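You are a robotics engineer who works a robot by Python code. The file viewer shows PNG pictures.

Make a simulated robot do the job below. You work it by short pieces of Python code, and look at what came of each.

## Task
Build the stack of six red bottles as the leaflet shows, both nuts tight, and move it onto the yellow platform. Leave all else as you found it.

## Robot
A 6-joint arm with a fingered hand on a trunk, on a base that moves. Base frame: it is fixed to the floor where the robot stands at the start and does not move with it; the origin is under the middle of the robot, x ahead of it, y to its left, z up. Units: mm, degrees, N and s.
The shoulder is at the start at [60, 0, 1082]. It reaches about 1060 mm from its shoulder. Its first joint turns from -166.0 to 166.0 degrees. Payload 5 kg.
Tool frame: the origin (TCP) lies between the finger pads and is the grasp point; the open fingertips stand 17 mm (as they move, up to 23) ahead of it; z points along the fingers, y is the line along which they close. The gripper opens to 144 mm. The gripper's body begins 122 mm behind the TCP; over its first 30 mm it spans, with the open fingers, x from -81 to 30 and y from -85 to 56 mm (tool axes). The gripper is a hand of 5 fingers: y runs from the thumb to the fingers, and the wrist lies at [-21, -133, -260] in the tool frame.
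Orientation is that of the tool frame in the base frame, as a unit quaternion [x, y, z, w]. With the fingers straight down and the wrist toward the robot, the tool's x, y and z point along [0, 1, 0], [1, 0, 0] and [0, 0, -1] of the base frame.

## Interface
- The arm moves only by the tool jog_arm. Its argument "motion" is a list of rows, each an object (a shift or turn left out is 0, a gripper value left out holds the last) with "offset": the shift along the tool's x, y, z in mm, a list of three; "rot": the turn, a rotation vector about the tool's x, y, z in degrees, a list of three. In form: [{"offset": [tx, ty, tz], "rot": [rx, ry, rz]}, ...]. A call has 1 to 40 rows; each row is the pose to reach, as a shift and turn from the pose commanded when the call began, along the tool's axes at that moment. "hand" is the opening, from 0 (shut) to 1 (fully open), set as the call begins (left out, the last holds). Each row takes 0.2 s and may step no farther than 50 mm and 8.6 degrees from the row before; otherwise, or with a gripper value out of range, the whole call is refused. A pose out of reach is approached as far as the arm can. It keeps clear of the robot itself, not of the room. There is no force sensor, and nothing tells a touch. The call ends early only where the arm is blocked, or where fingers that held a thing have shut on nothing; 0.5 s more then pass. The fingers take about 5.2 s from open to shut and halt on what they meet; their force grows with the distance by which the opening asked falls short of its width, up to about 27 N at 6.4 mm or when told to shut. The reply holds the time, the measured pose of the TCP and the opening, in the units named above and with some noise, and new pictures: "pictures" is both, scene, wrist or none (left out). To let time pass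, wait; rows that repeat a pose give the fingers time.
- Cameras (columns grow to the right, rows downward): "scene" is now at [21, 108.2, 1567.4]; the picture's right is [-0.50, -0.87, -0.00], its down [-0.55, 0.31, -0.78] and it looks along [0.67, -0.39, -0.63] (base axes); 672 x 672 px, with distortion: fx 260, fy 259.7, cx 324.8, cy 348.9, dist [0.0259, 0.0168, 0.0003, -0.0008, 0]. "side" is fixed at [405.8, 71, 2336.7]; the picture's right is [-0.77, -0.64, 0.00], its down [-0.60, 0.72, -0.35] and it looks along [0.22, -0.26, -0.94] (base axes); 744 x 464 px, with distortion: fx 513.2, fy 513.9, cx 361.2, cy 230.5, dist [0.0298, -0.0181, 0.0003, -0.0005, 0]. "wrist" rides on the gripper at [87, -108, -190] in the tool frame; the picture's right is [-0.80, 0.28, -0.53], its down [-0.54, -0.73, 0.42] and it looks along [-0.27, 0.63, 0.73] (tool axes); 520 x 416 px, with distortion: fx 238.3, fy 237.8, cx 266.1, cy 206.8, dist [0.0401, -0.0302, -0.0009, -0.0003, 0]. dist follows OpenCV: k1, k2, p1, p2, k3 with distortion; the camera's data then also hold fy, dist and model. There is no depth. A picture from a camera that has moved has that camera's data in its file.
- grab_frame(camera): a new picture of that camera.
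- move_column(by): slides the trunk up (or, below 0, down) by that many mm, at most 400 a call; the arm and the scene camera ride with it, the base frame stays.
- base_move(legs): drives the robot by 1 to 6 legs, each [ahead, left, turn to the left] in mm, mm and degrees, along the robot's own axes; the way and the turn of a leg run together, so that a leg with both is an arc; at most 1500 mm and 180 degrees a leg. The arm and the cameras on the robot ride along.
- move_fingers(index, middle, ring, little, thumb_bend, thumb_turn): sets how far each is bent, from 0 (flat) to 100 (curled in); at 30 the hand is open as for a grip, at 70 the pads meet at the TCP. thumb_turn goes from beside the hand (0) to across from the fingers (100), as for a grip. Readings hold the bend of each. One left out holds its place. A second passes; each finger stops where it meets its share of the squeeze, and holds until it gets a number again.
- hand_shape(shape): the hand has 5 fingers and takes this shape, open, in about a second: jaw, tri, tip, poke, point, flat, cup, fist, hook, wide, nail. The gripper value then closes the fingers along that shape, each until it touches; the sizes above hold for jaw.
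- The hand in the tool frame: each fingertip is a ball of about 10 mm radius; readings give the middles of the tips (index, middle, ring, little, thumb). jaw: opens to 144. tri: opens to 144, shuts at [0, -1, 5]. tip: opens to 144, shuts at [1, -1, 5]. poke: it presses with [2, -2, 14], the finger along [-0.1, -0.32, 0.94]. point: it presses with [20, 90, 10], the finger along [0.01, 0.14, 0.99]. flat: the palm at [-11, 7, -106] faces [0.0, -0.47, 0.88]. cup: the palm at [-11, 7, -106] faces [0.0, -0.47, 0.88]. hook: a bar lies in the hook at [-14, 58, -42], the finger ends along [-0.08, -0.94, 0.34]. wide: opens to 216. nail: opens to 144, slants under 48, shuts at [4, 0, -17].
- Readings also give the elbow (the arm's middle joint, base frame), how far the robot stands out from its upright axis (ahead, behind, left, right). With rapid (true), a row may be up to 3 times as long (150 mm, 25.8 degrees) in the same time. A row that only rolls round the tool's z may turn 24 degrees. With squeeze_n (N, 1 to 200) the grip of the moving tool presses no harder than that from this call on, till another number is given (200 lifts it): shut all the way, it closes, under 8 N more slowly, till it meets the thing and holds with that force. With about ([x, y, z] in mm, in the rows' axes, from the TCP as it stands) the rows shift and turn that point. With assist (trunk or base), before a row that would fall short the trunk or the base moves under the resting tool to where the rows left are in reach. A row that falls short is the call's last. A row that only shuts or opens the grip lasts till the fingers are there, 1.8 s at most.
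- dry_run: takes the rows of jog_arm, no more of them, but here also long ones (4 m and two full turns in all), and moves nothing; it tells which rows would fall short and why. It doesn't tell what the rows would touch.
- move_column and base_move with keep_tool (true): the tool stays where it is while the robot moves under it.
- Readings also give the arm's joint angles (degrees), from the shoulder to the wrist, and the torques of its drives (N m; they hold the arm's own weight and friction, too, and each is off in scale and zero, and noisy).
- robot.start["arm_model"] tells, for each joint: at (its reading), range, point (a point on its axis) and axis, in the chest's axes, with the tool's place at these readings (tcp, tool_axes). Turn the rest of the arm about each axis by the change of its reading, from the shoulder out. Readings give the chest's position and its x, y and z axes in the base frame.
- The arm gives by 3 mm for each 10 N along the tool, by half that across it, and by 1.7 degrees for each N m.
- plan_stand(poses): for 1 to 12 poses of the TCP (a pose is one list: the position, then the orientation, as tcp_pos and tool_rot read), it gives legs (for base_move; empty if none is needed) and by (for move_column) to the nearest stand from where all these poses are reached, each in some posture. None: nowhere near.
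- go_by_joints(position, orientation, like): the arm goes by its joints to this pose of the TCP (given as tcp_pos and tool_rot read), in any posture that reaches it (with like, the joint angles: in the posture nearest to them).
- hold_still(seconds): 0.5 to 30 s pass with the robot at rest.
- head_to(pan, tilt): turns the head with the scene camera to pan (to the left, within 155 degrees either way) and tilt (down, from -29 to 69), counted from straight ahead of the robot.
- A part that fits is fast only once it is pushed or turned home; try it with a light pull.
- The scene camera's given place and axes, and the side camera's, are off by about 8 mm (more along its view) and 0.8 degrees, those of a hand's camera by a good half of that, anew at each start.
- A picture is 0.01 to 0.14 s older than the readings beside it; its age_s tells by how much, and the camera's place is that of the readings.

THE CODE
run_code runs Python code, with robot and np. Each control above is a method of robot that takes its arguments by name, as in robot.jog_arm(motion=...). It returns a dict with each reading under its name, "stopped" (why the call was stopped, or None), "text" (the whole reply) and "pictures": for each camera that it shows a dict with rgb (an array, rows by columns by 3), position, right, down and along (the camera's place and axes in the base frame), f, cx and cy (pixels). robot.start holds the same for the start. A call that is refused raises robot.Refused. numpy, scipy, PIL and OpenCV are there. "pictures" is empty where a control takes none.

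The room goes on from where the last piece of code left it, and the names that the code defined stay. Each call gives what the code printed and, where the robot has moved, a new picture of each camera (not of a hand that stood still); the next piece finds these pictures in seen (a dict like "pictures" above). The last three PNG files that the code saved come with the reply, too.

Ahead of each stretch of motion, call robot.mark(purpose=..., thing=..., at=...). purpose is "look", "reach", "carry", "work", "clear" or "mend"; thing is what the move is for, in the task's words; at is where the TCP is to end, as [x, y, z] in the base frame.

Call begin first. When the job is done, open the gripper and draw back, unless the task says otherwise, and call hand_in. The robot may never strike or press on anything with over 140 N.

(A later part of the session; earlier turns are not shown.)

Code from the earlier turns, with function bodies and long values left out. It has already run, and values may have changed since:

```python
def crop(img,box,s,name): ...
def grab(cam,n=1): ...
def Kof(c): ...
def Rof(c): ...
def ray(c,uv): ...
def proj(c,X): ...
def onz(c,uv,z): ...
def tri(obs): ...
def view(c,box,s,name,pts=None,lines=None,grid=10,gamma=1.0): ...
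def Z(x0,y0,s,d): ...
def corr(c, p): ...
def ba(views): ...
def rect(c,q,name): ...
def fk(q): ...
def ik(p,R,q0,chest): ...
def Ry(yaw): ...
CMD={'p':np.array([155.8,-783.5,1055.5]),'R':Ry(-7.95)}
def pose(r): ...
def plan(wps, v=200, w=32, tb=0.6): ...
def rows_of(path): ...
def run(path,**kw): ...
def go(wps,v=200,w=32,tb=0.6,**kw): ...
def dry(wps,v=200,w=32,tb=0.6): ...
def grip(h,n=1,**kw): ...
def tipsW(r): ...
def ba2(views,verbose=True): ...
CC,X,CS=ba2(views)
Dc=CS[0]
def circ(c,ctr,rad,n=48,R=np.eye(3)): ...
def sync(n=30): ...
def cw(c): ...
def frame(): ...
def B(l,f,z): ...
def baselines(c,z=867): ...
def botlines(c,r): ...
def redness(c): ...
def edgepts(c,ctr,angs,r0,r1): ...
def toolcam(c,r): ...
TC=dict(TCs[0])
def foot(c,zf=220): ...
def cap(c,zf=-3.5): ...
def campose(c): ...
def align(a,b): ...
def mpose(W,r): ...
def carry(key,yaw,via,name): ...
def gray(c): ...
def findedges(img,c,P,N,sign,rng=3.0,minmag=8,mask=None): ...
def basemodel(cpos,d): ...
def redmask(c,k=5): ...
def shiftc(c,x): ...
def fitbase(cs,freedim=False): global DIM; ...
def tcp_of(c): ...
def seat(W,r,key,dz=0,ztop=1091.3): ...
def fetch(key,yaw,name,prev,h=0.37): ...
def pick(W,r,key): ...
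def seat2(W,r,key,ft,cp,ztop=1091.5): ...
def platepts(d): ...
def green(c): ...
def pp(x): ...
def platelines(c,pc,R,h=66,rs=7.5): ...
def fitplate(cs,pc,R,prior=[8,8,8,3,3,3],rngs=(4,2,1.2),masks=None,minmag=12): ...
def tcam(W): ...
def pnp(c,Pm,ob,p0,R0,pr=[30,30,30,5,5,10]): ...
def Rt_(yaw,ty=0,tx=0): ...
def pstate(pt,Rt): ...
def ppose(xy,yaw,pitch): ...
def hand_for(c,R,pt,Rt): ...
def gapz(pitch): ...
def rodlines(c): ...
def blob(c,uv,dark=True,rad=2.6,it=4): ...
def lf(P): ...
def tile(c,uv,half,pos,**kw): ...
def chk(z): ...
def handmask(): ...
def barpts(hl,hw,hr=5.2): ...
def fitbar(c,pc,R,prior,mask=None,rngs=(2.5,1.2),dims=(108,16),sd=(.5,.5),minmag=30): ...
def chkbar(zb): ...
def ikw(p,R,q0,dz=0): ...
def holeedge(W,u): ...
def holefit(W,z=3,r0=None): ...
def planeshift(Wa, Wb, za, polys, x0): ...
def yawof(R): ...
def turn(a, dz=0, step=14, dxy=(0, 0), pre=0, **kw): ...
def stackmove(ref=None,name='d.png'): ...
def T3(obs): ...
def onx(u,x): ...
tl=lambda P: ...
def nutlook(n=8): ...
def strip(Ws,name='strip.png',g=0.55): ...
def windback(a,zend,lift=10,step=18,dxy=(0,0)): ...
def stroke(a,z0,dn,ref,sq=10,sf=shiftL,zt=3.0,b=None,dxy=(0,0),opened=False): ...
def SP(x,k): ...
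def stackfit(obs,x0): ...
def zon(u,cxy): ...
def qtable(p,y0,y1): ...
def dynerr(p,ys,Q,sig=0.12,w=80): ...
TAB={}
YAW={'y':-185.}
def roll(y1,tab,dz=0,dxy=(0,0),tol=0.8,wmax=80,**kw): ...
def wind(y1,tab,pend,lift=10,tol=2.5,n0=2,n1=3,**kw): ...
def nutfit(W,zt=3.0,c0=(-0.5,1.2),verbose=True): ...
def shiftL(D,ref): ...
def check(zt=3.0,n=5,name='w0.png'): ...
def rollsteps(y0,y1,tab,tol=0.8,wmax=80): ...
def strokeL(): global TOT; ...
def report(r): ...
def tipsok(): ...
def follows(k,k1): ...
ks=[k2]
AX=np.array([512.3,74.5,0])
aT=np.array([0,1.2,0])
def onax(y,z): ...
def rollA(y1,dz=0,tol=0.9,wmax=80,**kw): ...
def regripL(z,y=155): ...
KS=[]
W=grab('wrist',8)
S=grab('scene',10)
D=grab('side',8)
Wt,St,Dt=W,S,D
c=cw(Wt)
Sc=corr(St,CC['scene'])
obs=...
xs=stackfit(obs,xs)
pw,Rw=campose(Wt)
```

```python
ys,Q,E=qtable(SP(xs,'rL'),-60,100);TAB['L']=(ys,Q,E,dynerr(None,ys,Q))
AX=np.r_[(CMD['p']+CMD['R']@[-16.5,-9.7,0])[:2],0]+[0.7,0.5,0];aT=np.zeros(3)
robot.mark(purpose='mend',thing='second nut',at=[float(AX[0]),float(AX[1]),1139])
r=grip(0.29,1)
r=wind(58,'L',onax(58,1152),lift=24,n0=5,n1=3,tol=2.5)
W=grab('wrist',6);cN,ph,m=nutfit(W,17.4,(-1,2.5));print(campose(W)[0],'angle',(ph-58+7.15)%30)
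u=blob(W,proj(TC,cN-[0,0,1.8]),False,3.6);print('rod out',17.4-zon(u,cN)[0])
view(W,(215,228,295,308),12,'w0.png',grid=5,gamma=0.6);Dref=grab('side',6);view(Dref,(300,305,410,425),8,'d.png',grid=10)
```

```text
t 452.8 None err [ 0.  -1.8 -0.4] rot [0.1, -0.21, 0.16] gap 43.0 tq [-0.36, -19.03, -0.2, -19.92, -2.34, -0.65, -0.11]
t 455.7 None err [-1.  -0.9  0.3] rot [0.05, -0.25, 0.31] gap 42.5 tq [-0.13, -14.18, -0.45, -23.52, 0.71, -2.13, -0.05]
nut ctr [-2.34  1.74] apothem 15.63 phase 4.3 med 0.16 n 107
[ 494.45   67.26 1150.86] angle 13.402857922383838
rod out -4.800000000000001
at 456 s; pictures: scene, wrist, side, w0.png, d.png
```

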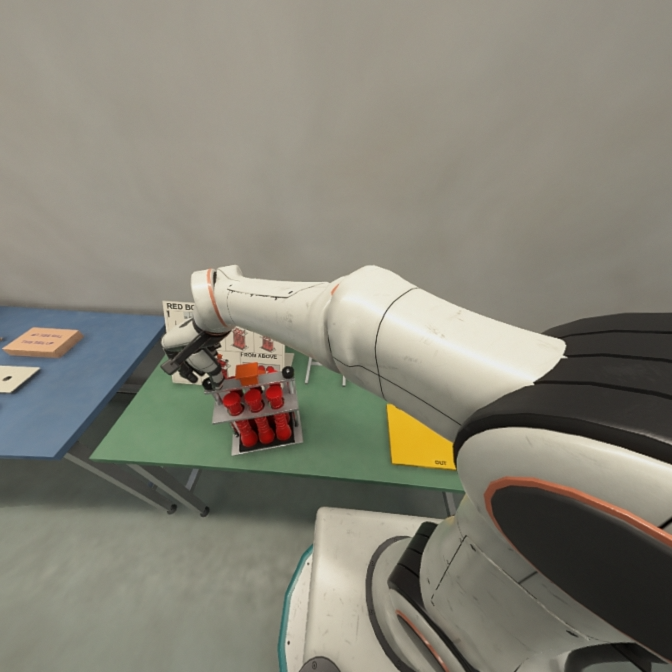

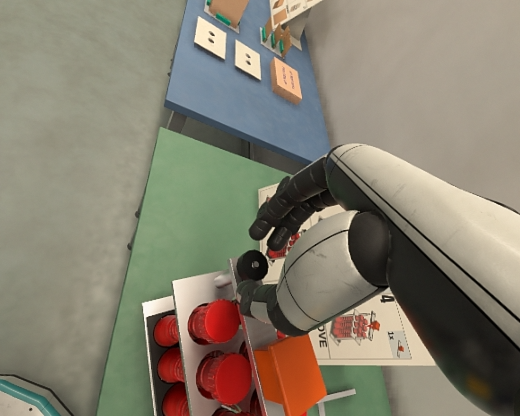

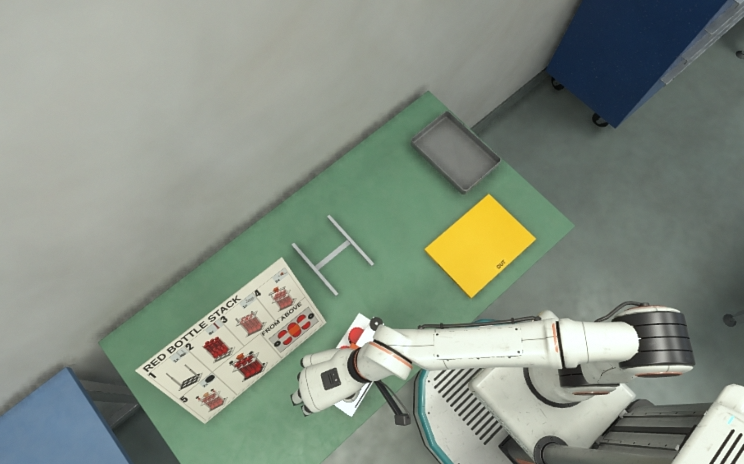

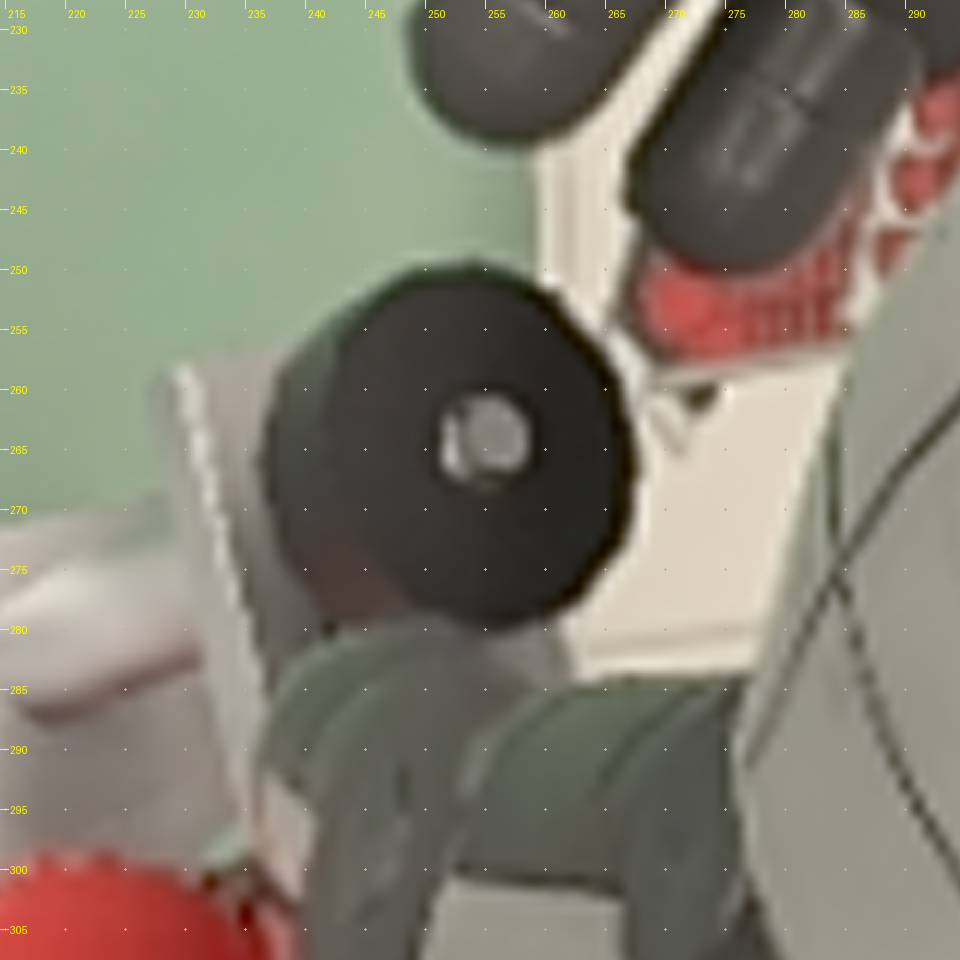

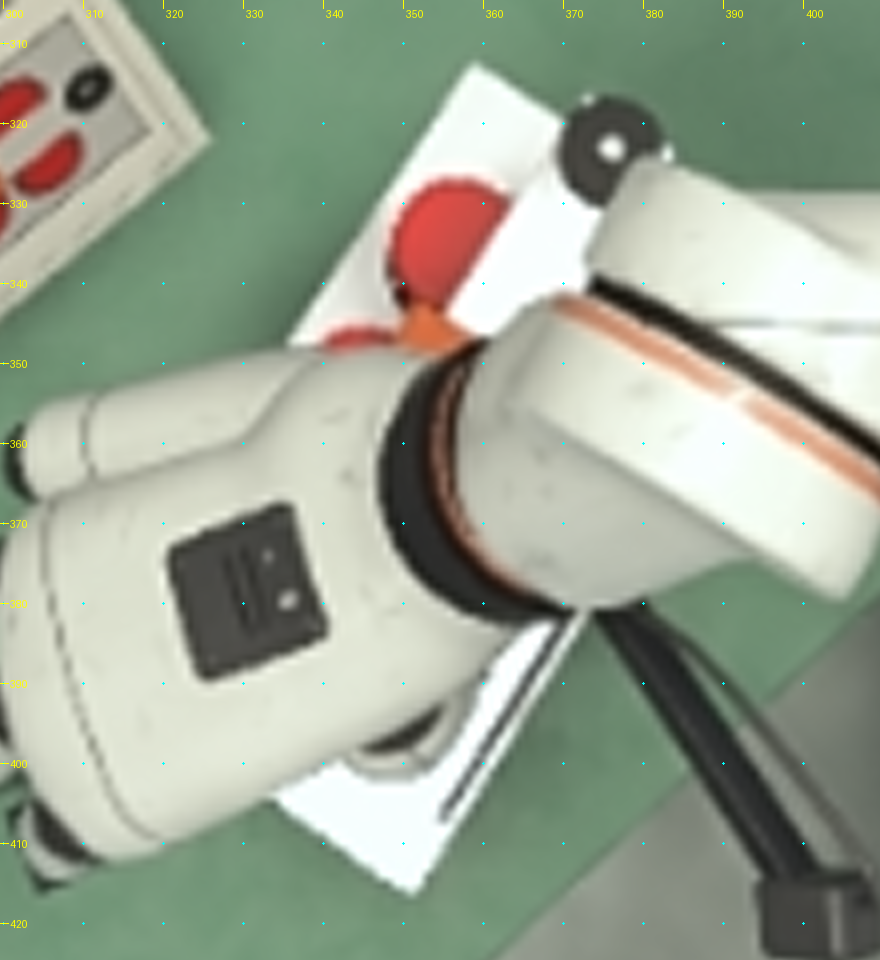

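```python
print('rod out',17.4-zon((255.8,263.7),cN)[0])
AX=AX+0.8*CMD['R']@[-1.1,-1.1,0];AX[2]=0
r=go([(onax(58,1139.3),None)],v=40,tb=0.3)
def check(zt=3.0,n=5,name='w0.png'):
    W=grab('wrist',n);c,ph,m=nutfit(W,zt,(-1,2.5));print('   yaw',round(YAW['y']),'nut angle %.1f'%((ph-YAW['y']+7.15)%30),'campose',campose(W)[0])
    view(W,(225,228,295,298),12,name,grid=5,gamma=0.6);return dict(W=W,c=c,ph=ph,m=m,sh=0)
def shortstroke(zt,ysteps=(16,-38)):
    global ks
    k0=check(zt,4,'w1.png');ks=[k0]
    if not(np.linalg.norm(k0['c'][:2]-[-1.2,2.8])<2 and k0['m']<0.3): print('NOT CENTRED');return False
    grip(0.14,1)
    if not tipsok(): print('GRIP');return False
    for y in ysteps:
        rollA(y,tol=0.8,wmax=50);k=check(zt,4);ok=tipsok() and follows(k,ks[-1]);ks.append(k)
        if not ok: print('STOP');return False
    return True
robot.mark(purpose='work',thing='second nut',at=[float(AX[0]),float(AX[1]),1139])
print(shortstroke(4.6,(24,-10,-38)));strip([k['W'] for k in ks])
```

```text
rod out 2.3999999999999986
t 456.7 None err [-0.2 -1.4 -0.4] rot [0.08, -0.14, 0.2] gap 42.5 tq [0.5, -15.19, -0.21, -23.0, 0.74, -2.1, -0.17]
nut ctr [-1.4   2.41] apothem 15.58 phase 3.9 med 0.14 n 105
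   yaw 58 nut angle 13.1 campose [ 494.76   65.73 1139.3 ]
t 458.2 None err [-0.  -2.  -0.1] rot [0.05, -0.25, 0.06] gap 26.0 tq [-0.43, -14.74, -0.3, -24.72, 0.68, -2.33, -0.04]
   tips [[11.8, 20.2], [-11.7, 22.7], [-0.2, -22.5]]
t 459.9 None err [-0.   0.   0.5] rot [0.23, -0.28, 0.08] gap 23.2 tq [1.24, -13.56, -0.25, -22.25, -1.18, -2.12, -0.28]
nut ctr [-1.32  2.68] apothem 15.57 phase 4.3 med 0.34 n 98
   yaw 24 nut angle 17.5 campose [ 494.07   66.4  1138.19]
   tips [[11.7, 18.8], [-11.8, 21.8], [-0.3, -21.2]]
t 461.5 None err [-0.2  0.3  0.3] rot [0.12, -0.5, 0.18] gap 24.6 tq [1.49, -16.21, -0.35, -20.68, -2.39, 0.19, -0.27]
nut ctr [-0.99  3.08] apothem 15.61 phase 1.7 med 0.22 n 107
   yaw -10 nut angle 18.8 campose [ 494.     67.57 1139.32]
   tips [[12.0, 20.9], [-11.8, 21.8], [-0.6, -22.6]]
t 462.7 None err [ 1.   0.5 -0.2] rot [0.25, -0.52, -0.15] gap 24.6 tq [1.55, -18.38, -0.34, -18.97, -2.91, 0.38, -0.21]
nut ctr [-1.09  2.94] apothem 15.59 phase 1.0 med 0.13 n 116
   yaw -38 nut angle 16.2 campose [ 494.51   68.31 1137.95]
   tips [[12.0, 20.0], [-11.6, 21.2], [-0.6, -22.6]]
True
at 463 s; pictures: scene, wrist, side, w1.png, w0.png, strip.png
```

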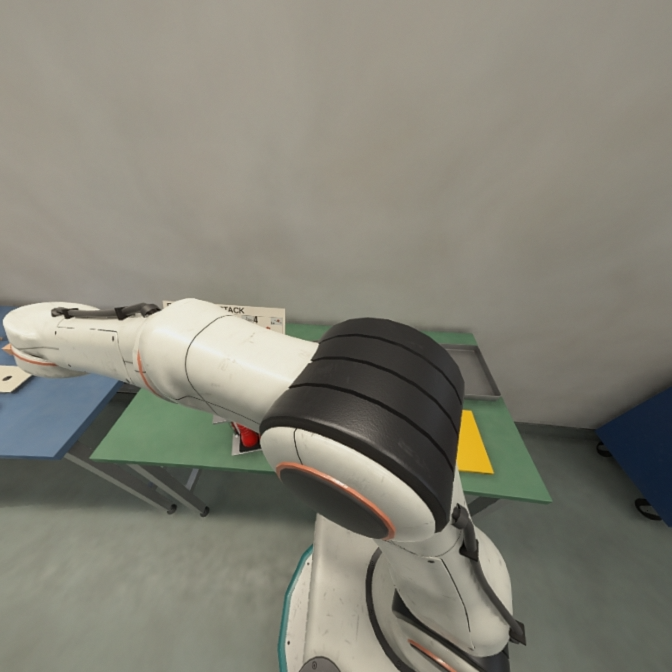

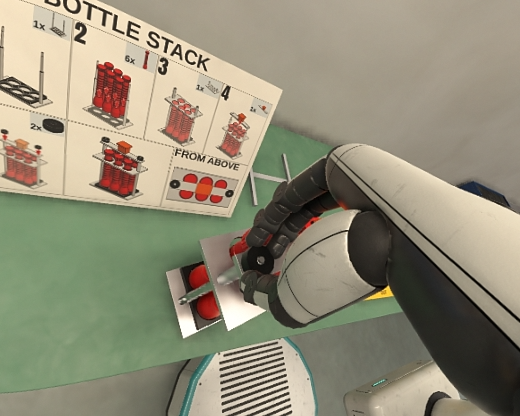

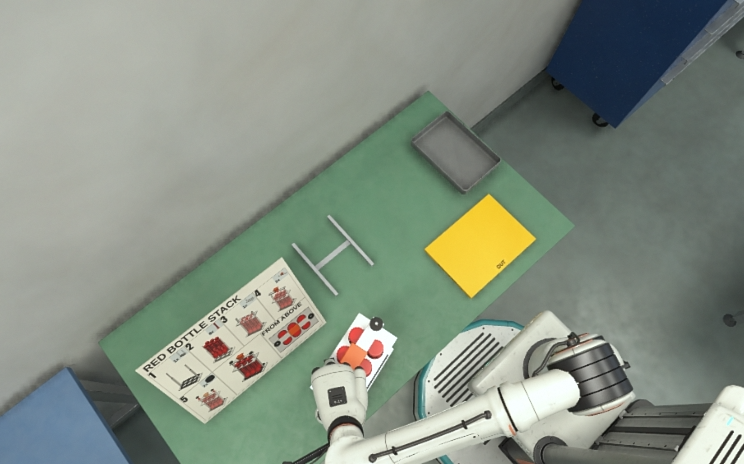

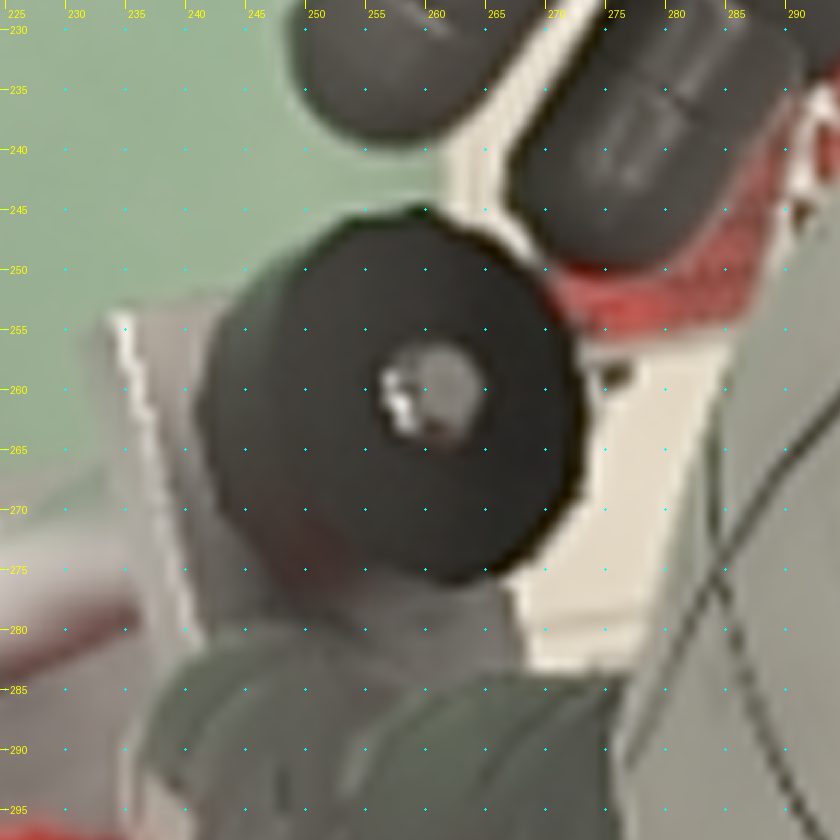

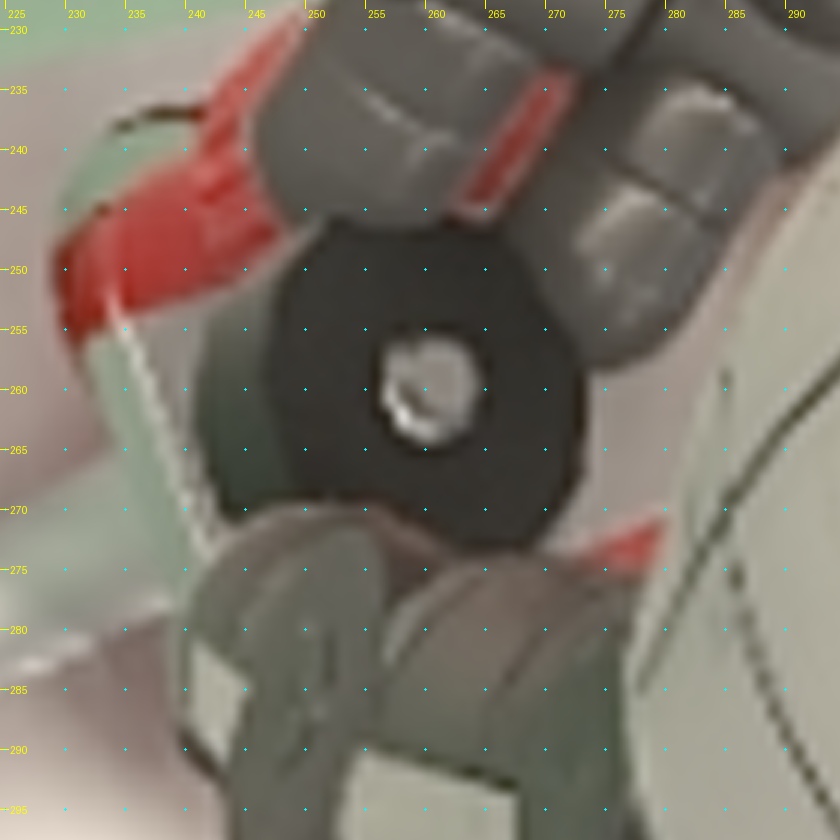

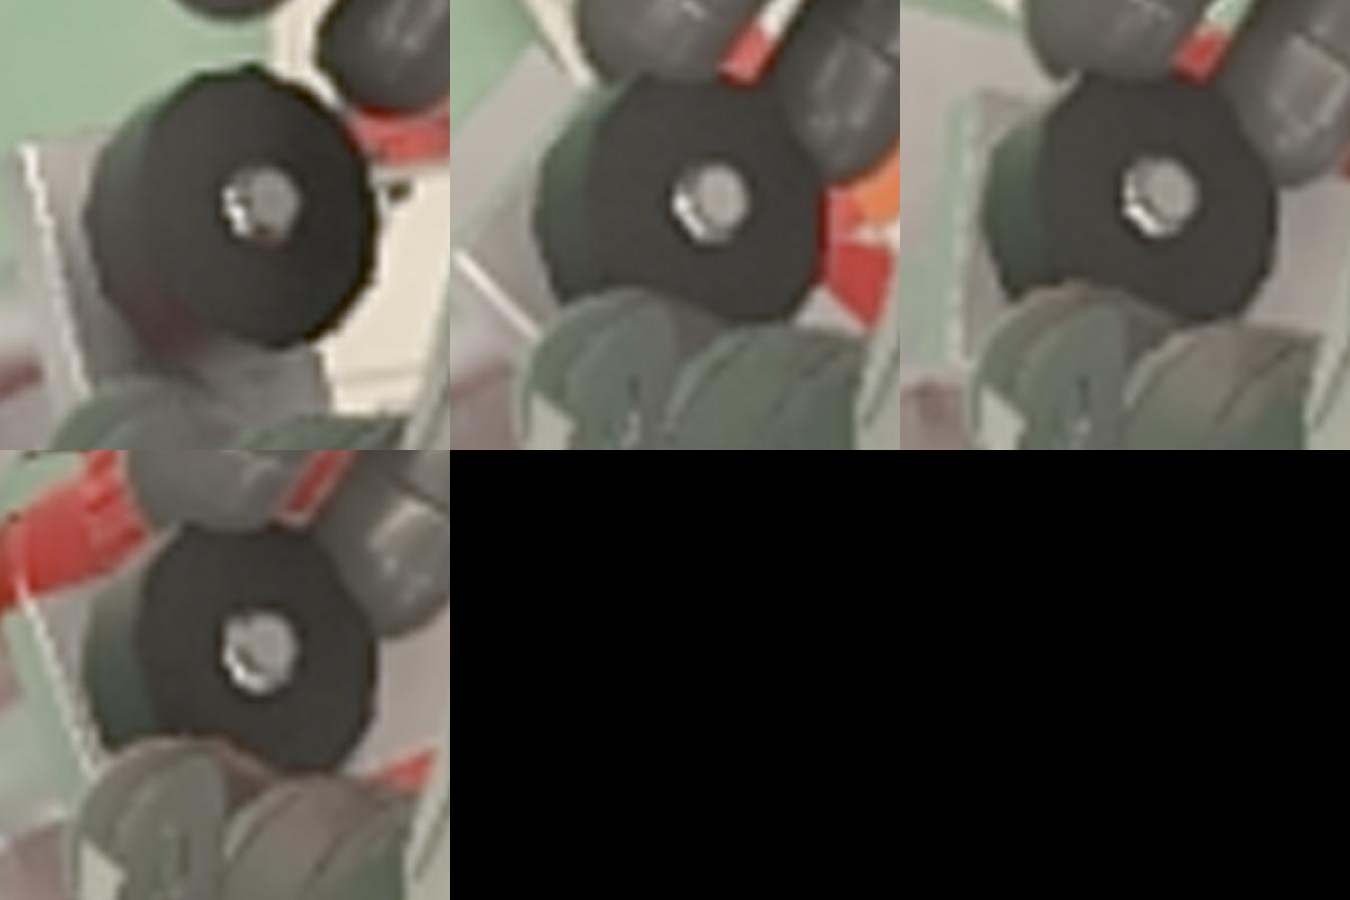

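```python
AX=AX+[-0.1,0.6,0]
def nextstroke(z,zt):
    grip(0.29,1);wind(58,'L',onax(58,z),lift=8,tol=3.0)
    ok=shortstroke(zt,(39,20,1,-18,-38));strip([k['W'] for k in ks]);return ok
print(nextstroke(1138.7,4.5))
```

```text
t 464.2 None err [ 1.3 -0.6  0.4] rot [0.2, -0.41, 0.05] gap 42.8 tq [-0.3, -17.94, -0.26, -20.48, -2.43, -0.55, -0.07]
t 466.9 None err [-0.9 -0.6 -0.3] rot [0.05, -0.25, -0.05] gap 43.1 tq [-0.27, -14.98, -0.13, -22.99, 0.67, -2.15, -0.05]
nut ctr [-2.21  2.32] apothem 15.57 phase 8.4 med 0.13 n 107
   yaw 58 nut angle 17.5 campose [ 494.93   67.21 1137.65]
t 468.2 None err [-0.7 -2.4 -2.6] rot [-0.14, -0.08, -0.16] gap 24.0 tq [-0.42, -15.37, -0.34, -26.3, 0.87, -2.77, -0.04]
   tips [[11.5, 18.6], [-11.6, 21.6], [0.9, -22.8]]
t 469.4 None err [-0.8 -2.  -2.1] rot [0.26, 0.0, 0.18] gap 23.3 tq [0.12, -14.95, -0.44, -25.91, -0.58, -3.45, 0.0]
nut ctr [-2.53  3.64] apothem 15.78 phase 6.8 med 0.23 n 103
   yaw 39 nut angle 4.9 campose [ 494.8    66.86 1136.58]
   tips [[12.2, 19.7], [-12.8, 21.1], [-0.1, -23.1]]
t 470.6 None err [-0.6 -1.9 -2.1] rot [0.12, -0.23, 0.11] gap 23.4 tq [1.04, -15.68, -0.33, -26.03, -1.79, -2.16, -0.12]
nut ctr [-2.51  3.5 ] apothem 15.68 phase 7.5 med 0.22 n 101
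   yaw 20 nut angle 24.7 campose [ 493.99   67.3  1137.38]
   tips [[11.9, 19.4], [-12.1, 20.9], [-0.1, -23.1]]
t 471.9 None err [ 0.8  0.1 -1.8] rot [0.16, -0.16, 0.3] gap 22.8 tq [0.57, -16.65, -0.27, -24.57, -2.49, -1.1, -0.13]
nut ctr [-2.19  3.2 ] apothem 15.63 phase 10.5 med 0.20 n 107
   yaw 1 nut angle 16.7 campose [ 494.96   67.41 1137.75]
   tips [[12.1, 19.4], [-12.1, 20.9], [0.6, -22.4]]
t 473.0 None err [ 0.8  0.3 -2.2] rot [0.27, -0.37, 0.18] gap 23.1 tq [0.83, -17.17, -0.12, -21.42, -2.96, -0.39, -0.16]
nut ctr [-2.25  3.32] apothem 15.79 phase 8.5 med 0.20 n 111
   yaw -18 nut angle 3.7 campose [ 494.33   69.52 1136.2 ]
   tips [[12.1, 19.4], [-12.1, 20.9], [0.0, -22.7]]
t 474.0 None err [-0.2  0.2 -1.4] rot [0.2, -0.41, -0.05] gap 23.1 tq [0.29, -19.6, -0.43, -20.58, -2.79, 0.28, -0.19]
nut ctr [-2.17  3.29] apothem 15.74 phase 6.4 med 0.15 n 117
   yaw -38 nut angle 21.5 campose [ 493.74   68.74 1136.92]
   tips [[12.1, 19.4], [-12.1, 20.9], [0.0, -22.7]]
True
at 474 s; pictures: scene, wrist, side, w1.png, w0.png, strip.png
```

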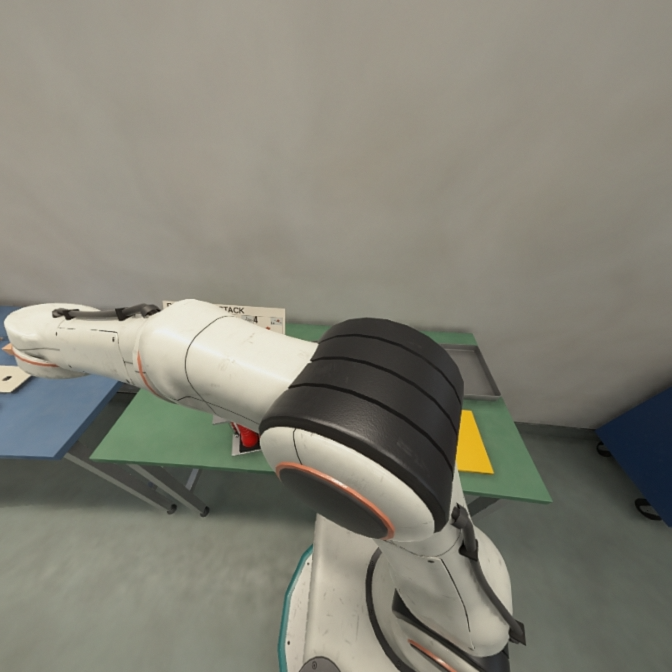

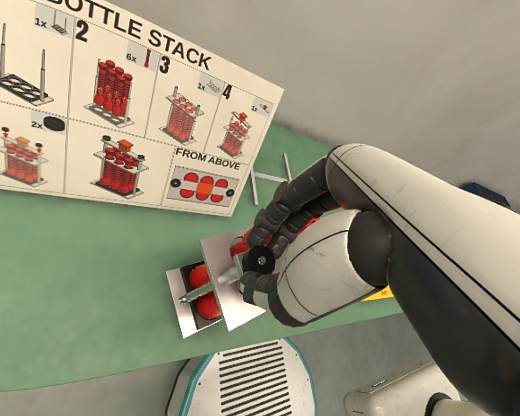

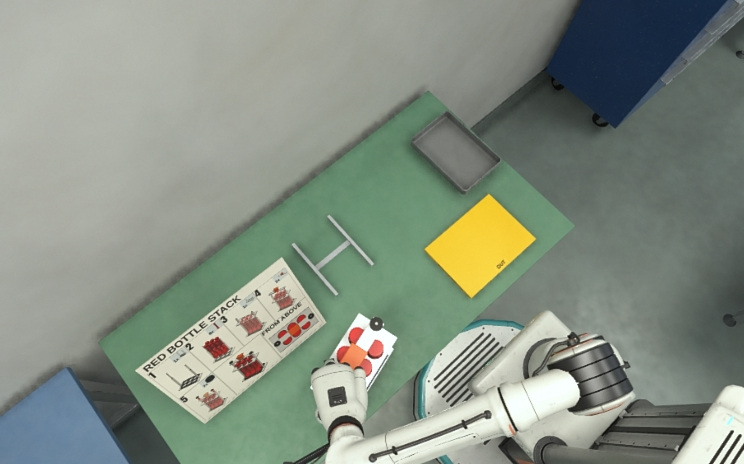

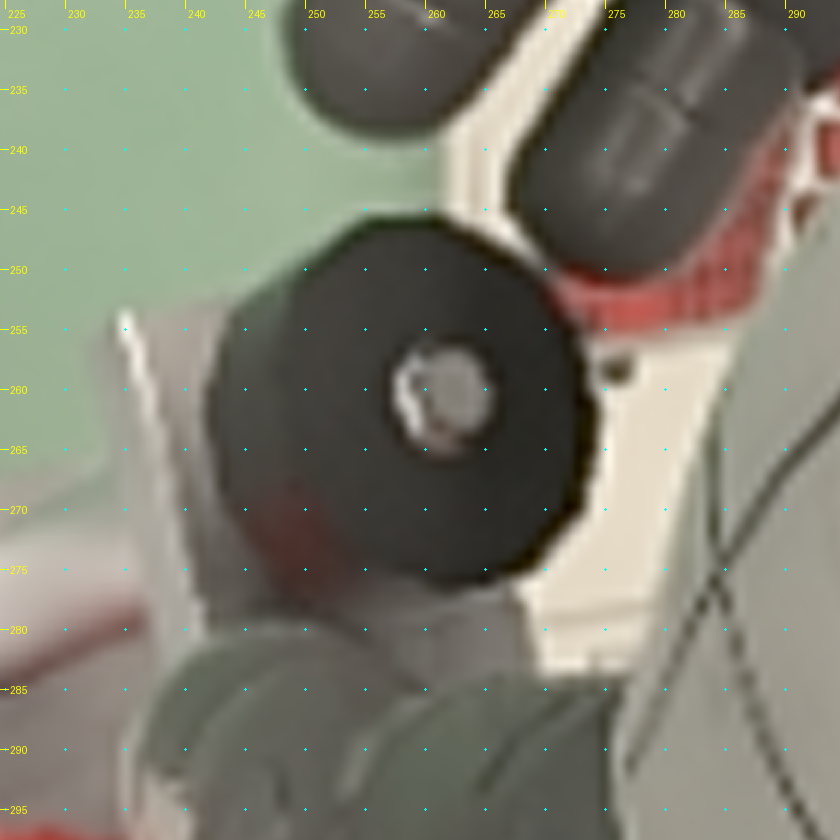

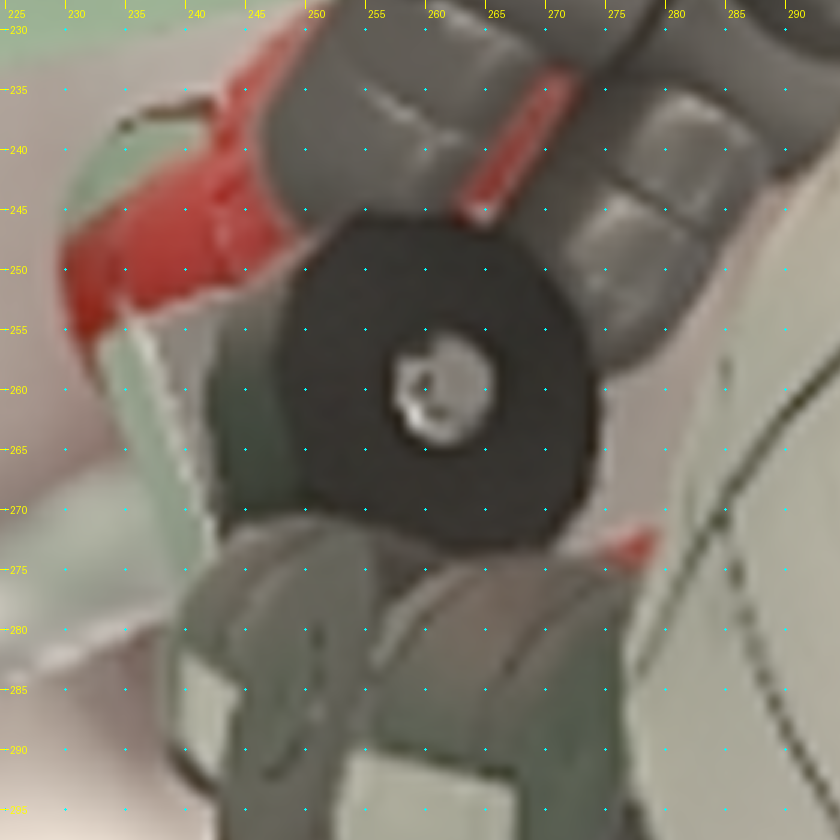

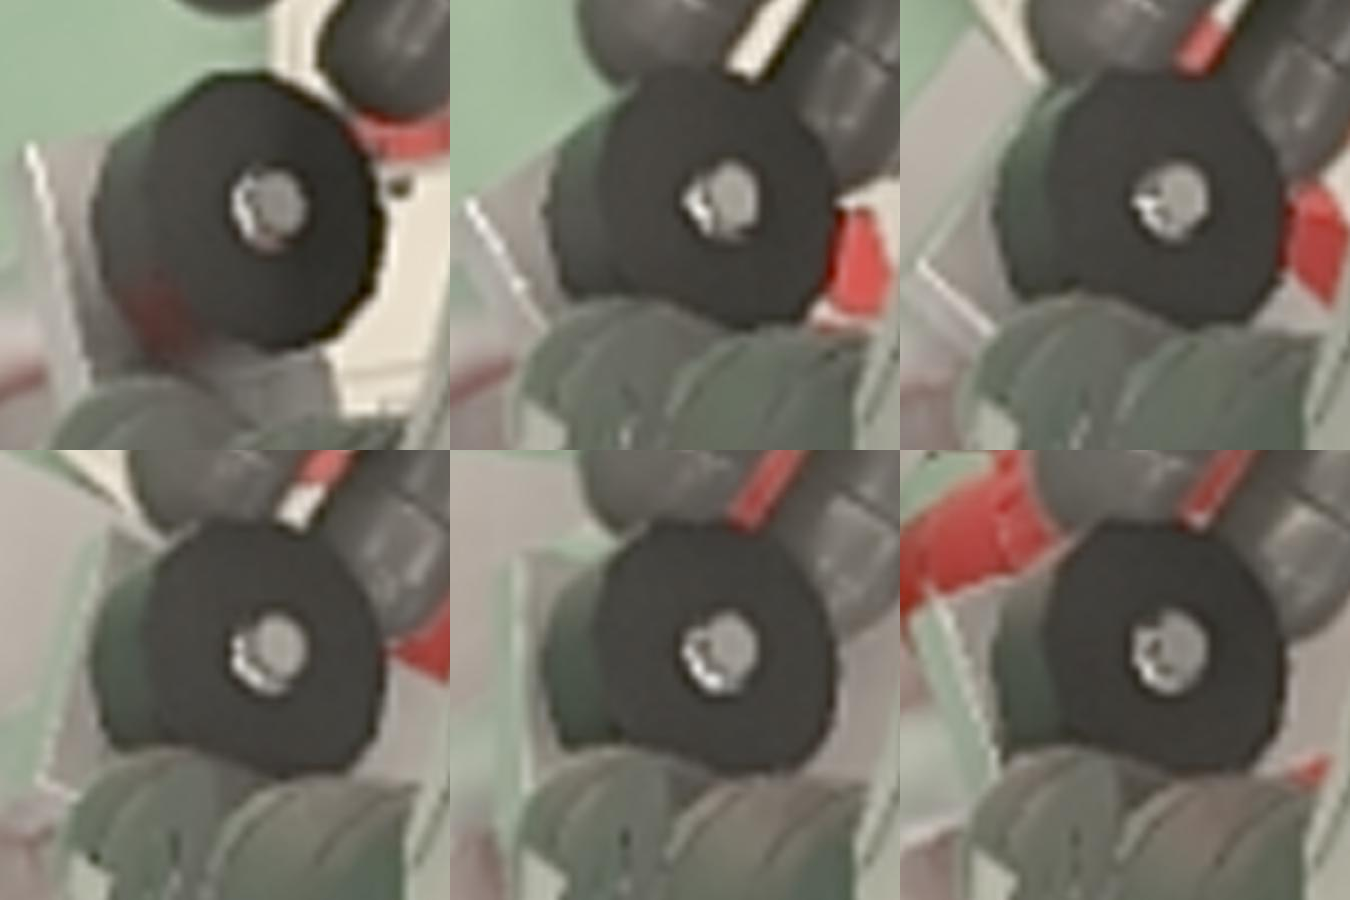

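```python
def shortstroke(zt,ysteps=(16,-38)):
    global ks
    k0=check(zt,4,'w1.png');ks=[k0]
    if not(np.linalg.norm(k0['c'][:2]-[-1.5,2.8])<2 and k0['m']<0.3): print('NOT CENTRED');return False
    grip(0.14,1)
    if not tipsok(): print('GRIP');return False
    for i,y in enumerate(ysteps):
        rollA(y,dz=-0.7 if i==0 else 0,tol=0.8,wmax=50);k=check(zt,4);ok=tipsok() and follows(k,ks[-1]);ks.append(k)
        if not ok: print('STOP');return False
    return True
for i in range(2):
    if not nextstroke(1138.6,4.6): break
```

```text
t 475.7 None err [ 0.3 -1.6 -0.5] rot [0.1, -0.21, 0.21] gap 40.7 tq [-0.37, -18.18, -0.23, -20.2, -2.41, -0.49, -0.12]
t 478.3 None err [ 1.3 -1.7 -1.4] rot [0.0, 0.0, 0.06] gap 40.0 tq [0.19, -14.73, -0.31, -23.45, 0.71, -2.13, -0.11]
nut ctr [-0.93  1.49] apothem 15.63 phase 13.3 med 0.08 n 106
   yaw 58 nut angle 22.5 campose [ 495.59   66.74 1136.53]
t 479.6 None err [ 0.8 -1.4 -1.3] rot [-0.08, 0.14, 0.06] gap 24.7 tq [-0.35, -15.19, -0.53, -26.33, 0.88, -3.09, -0.01]
   tips [[11.9, 20.4], [-12.6, 20.0], [1.1, -23.1]]
t 481.1 None err [ 0.3 -1.3 -0.4] rot [-0.15, -0.05, 0.18] gap 24.3 tq [0.5, -14.13, -0.15, -24.55, -0.37, -3.14, -0.11]
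nut ctr [-1.89  3.61] apothem 15.64 phase 11.2 med 0.22 n 100
   yaw 39 nut angle 9.3 campose [ 493.31   66.12 1137.21]
   tips [[11.9, 20.4], [-12.7, 20.0], [-0.2, -23.9]]
STOP
at 481 s; pictures: scene, wrist, side, w1.png, w0.png, strip.png
```

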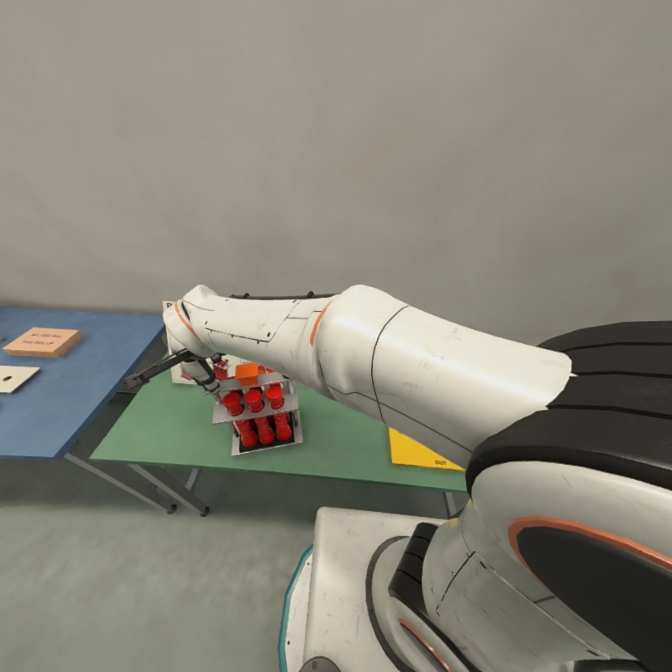

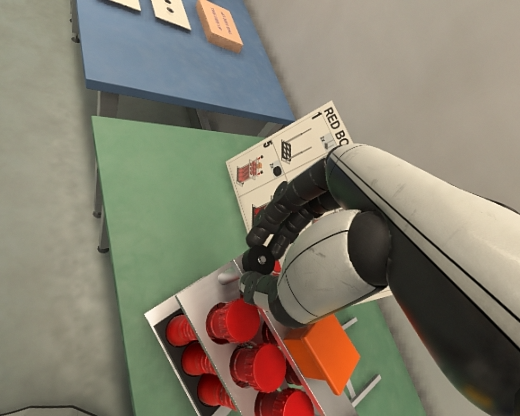

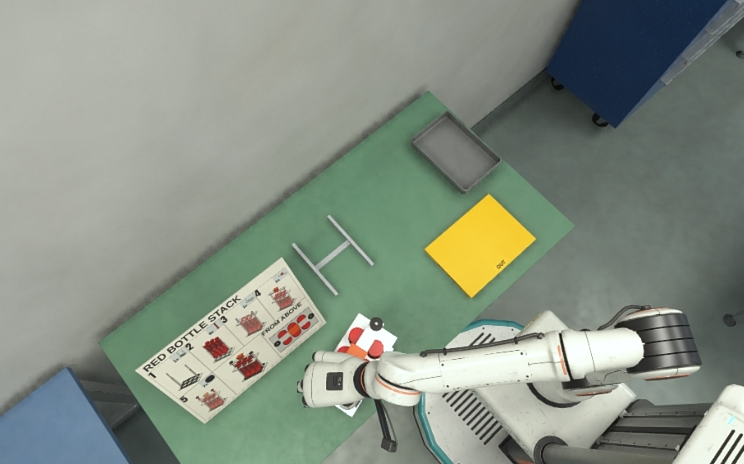

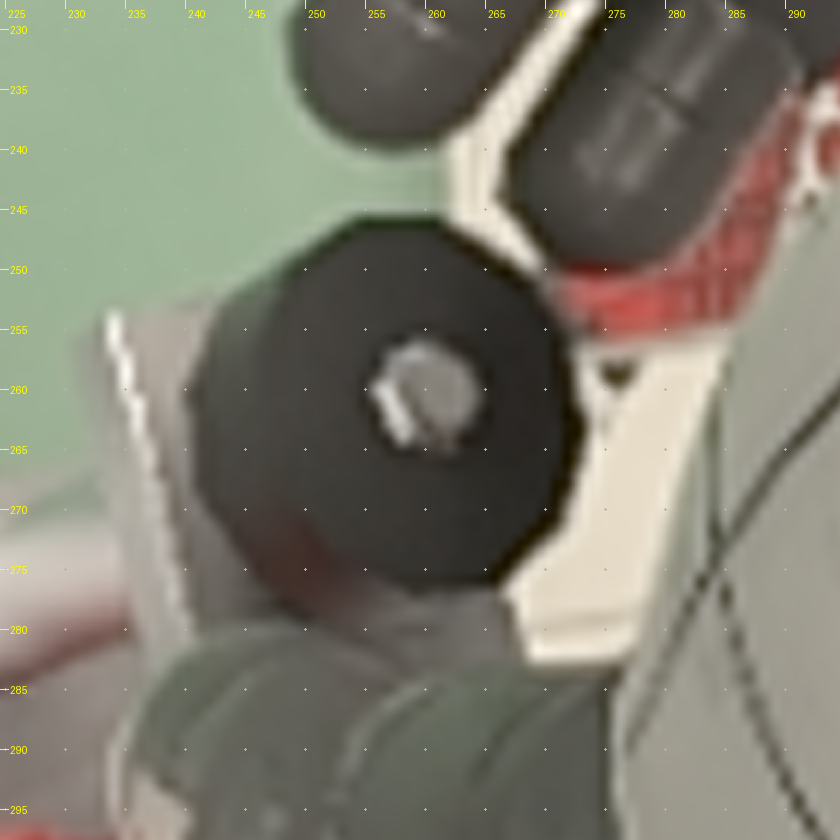

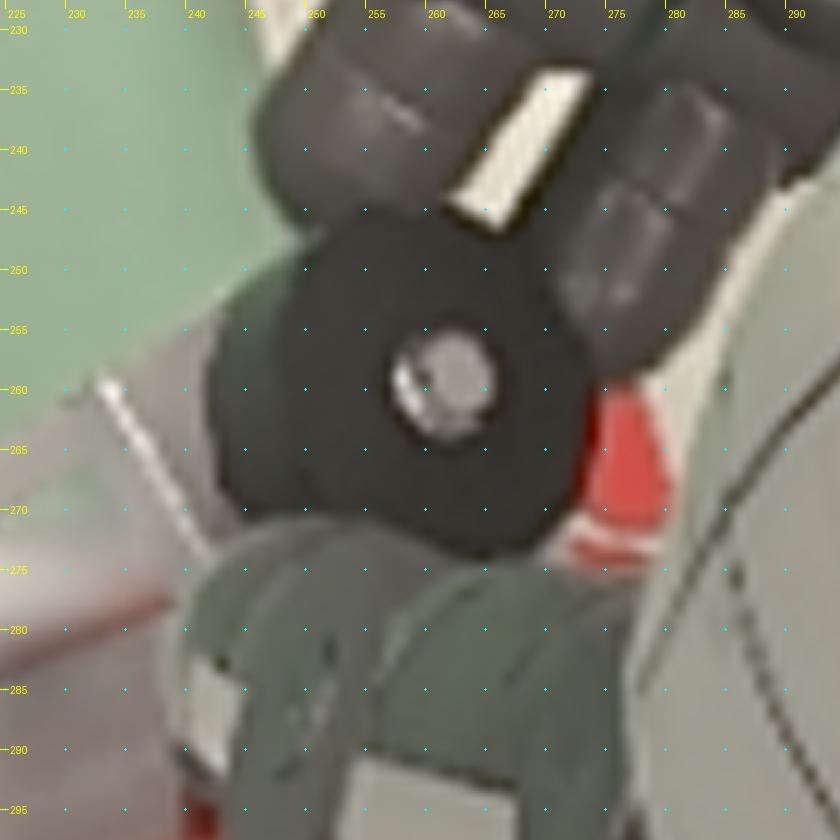

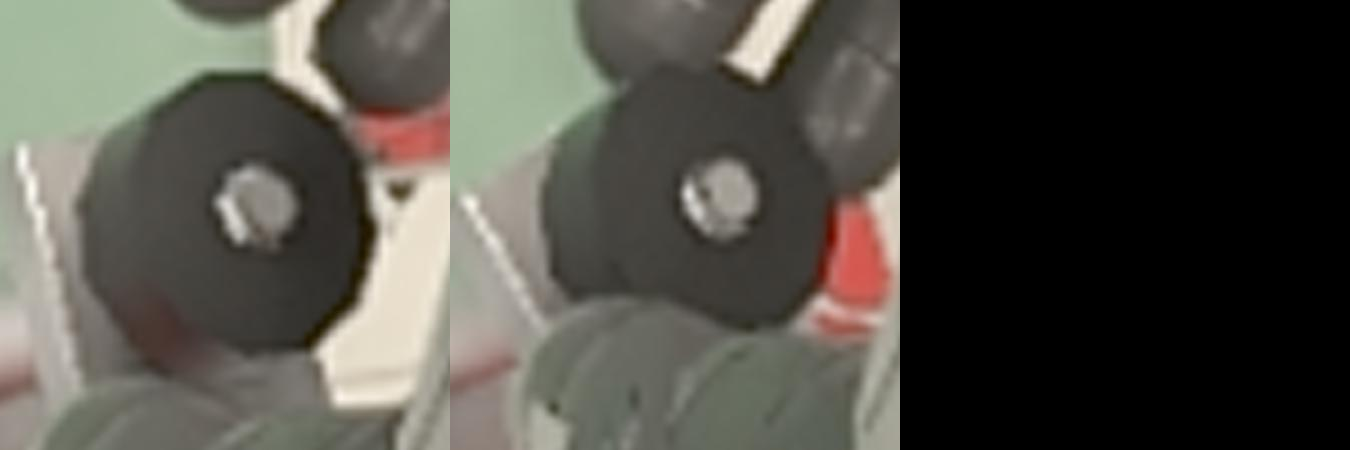

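```python
def dph(a,b): return (a['ph']-b['ph']+15)%30-15
def steps(zt,ysteps,first=False):
    for i,y in enumerate(ysteps):
        f=first and i==0
        rollA(y,dz=-0.7 if f else 0,tol=0.8,wmax=50);k=check(zt,4)
        ok=tipsok() and abs(dph(k,ks[-1]))<6 and k['m']<0.35 and np.linalg.norm((k['c']-ks[-1]['c'])[:2])<(3.2 if f else 2);ks.append(k)
        if not ok: print('STOP');return False
    return True
def shortstroke(zt,ysteps):
    global ks
    k0=check(zt,4,'w1.png');ks=[k0]
    if not(np.linalg.norm(k0['c'][:2]-[-1.5,2.5])<2 and k0['m']<0.3): print('NOT CENTRED');return False
    grip(0.14,1)
    if not tipsok(): print('GRIP');return False
    return steps(zt,ysteps,True)
if steps(4.6,(20,1,-18,-38)): print(nextstroke(1138.4,4.8))
strip([k['W'] for k in ks])
```

```text
t 482.3 None err [ 0.4 -1.8 -0.6] rot [0.44, -0.17, 0.2] gap 24.5 tq [1.23, -14.73, -0.15, -24.69, -1.76, -2.6, -0.07]
nut ctr [-1.91  3.52] apothem 15.63 phase 11.1 med 0.22 n 97
   yaw 20 nut angle 28.3 campose [ 492.48   68.04 1136.02]
   tips [[11.9, 20.4], [-12.7, 20.0], [-0.2, -23.9]]
t 483.6 None err [ 0.1 -1.8 -0.8] rot [-0.08, -0.24, 0.13] gap 24.8 tq [0.21, -15.45, -0.25, -24.05, -2.37, -1.55, -0.07]
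nut ctr [-1.55  3.27] apothem 15.76 phase 11.3 med 0.16 n 108
   yaw 1 nut angle 17.5 campose [ 493.75   67.99 1136.73]
   tips [[11.9, 20.4], [-11.4, 20.4], [-0.2, -23.9]]
t 484.9 None err [ 0.5 -1.4 -0.9] rot [0.27, -0.37, 0.18] gap 25.5 tq [1.1, -16.6, -0.24, -23.46, -3.24, -1.29, -0.03]
nut ctr [-1.89  3.39] apothem 15.66 phase 13.0 med 0.16 n 110
   yaw -18 nut angle 8.1 campose [ 492.5    68.19 1136.28]
   tips [[11.9, 20.4], [-13.0, 20.4], [-0.2, -23.9]]
t 486.2 None err [ 0.6 -1.4 -0.6] rot [0.05, -0.36, 0.21] gap 23.5 tq [1.04, -18.13, -0.48, -20.99, -2.79, -0.49, -0.08]
nut ctr [-1.49  2.96] apothem 15.72 phase 9.7 med 0.15 n 113
   yaw -38 nut angle 24.9 campose [ 493.36   68.59 1137.05]
   tips [[13.1, 20.1], [-12.1, 20.4], [-0.3, -24.1]]
t 487.7 None err [ 0.9 -1.4 -0.3] rot [0.05, -0.36, 0.21] gap 42.2 tq [-0.38, -17.99, -0.5, -20.19, -2.39, -0.49, -0.13]
t 490.3 None err [ 0.6 -1.2 -1.1] rot [0.19, -0.17, 0.2] gap 42.5 tq [0.22, -15.16, -0.29, -23.28, 0.73, -1.98, -0.13]
nut ctr [-1.26  1.85] apothem 15.54 phase 16.1 med 0.11 n 104
   yaw 58 nut angle 25.3 campose [ 494.9    67.42 1137.61]
t 491.6 None err [-0.8 -2.4 -1.7] rot [0.11, -0.03, 0.06] gap 26.9 tq [-1.29, -15.02, -0.23, -26.99, 1.19, -3.25, 0.05]
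   tips [[11.8, 21.2], [-12.1, 20.0], [-0.6, -21.2]]
t 492.8 None err [-2.1 -3.  -1.7] rot [0.15, 0.05, 0.23] gap 26.6 tq [-0.94, -14.14, -0.13, -25.01, -0.22, -3.82, 0.01]
nut ctr [-2.1   4.64] apothem 15.74 phase 14.1 med 0.30 n 104
   yaw 39 nut angle 12.3 campose [ 493.74   64.81 1136.18]
   tips [[11.8, 21.2], [-13.1, 20.8], [-0.6, -21.2]]
t 493.8 None err [-2.3 -2.6 -1.6] rot [0.54, -0.23, 0.36] gap 26.6 tq [0.51, -14.21, -0.05, -24.85, -1.75, -2.44, -0.08]
nut ctr [-1.87  4.92] apothem 15.81 phase 21.2 med 0.16 n 95
   yaw 20 nut angle 8.3 campose [ 492.97   67.22 1134.52]
   tips [[11.8, 21.2], [-13.1, 20.8], [-0.6, -21.2]]
STOP
False
at 494 s; pictures: scene, wrist, side, w1.png, w0.png, strip.png
```

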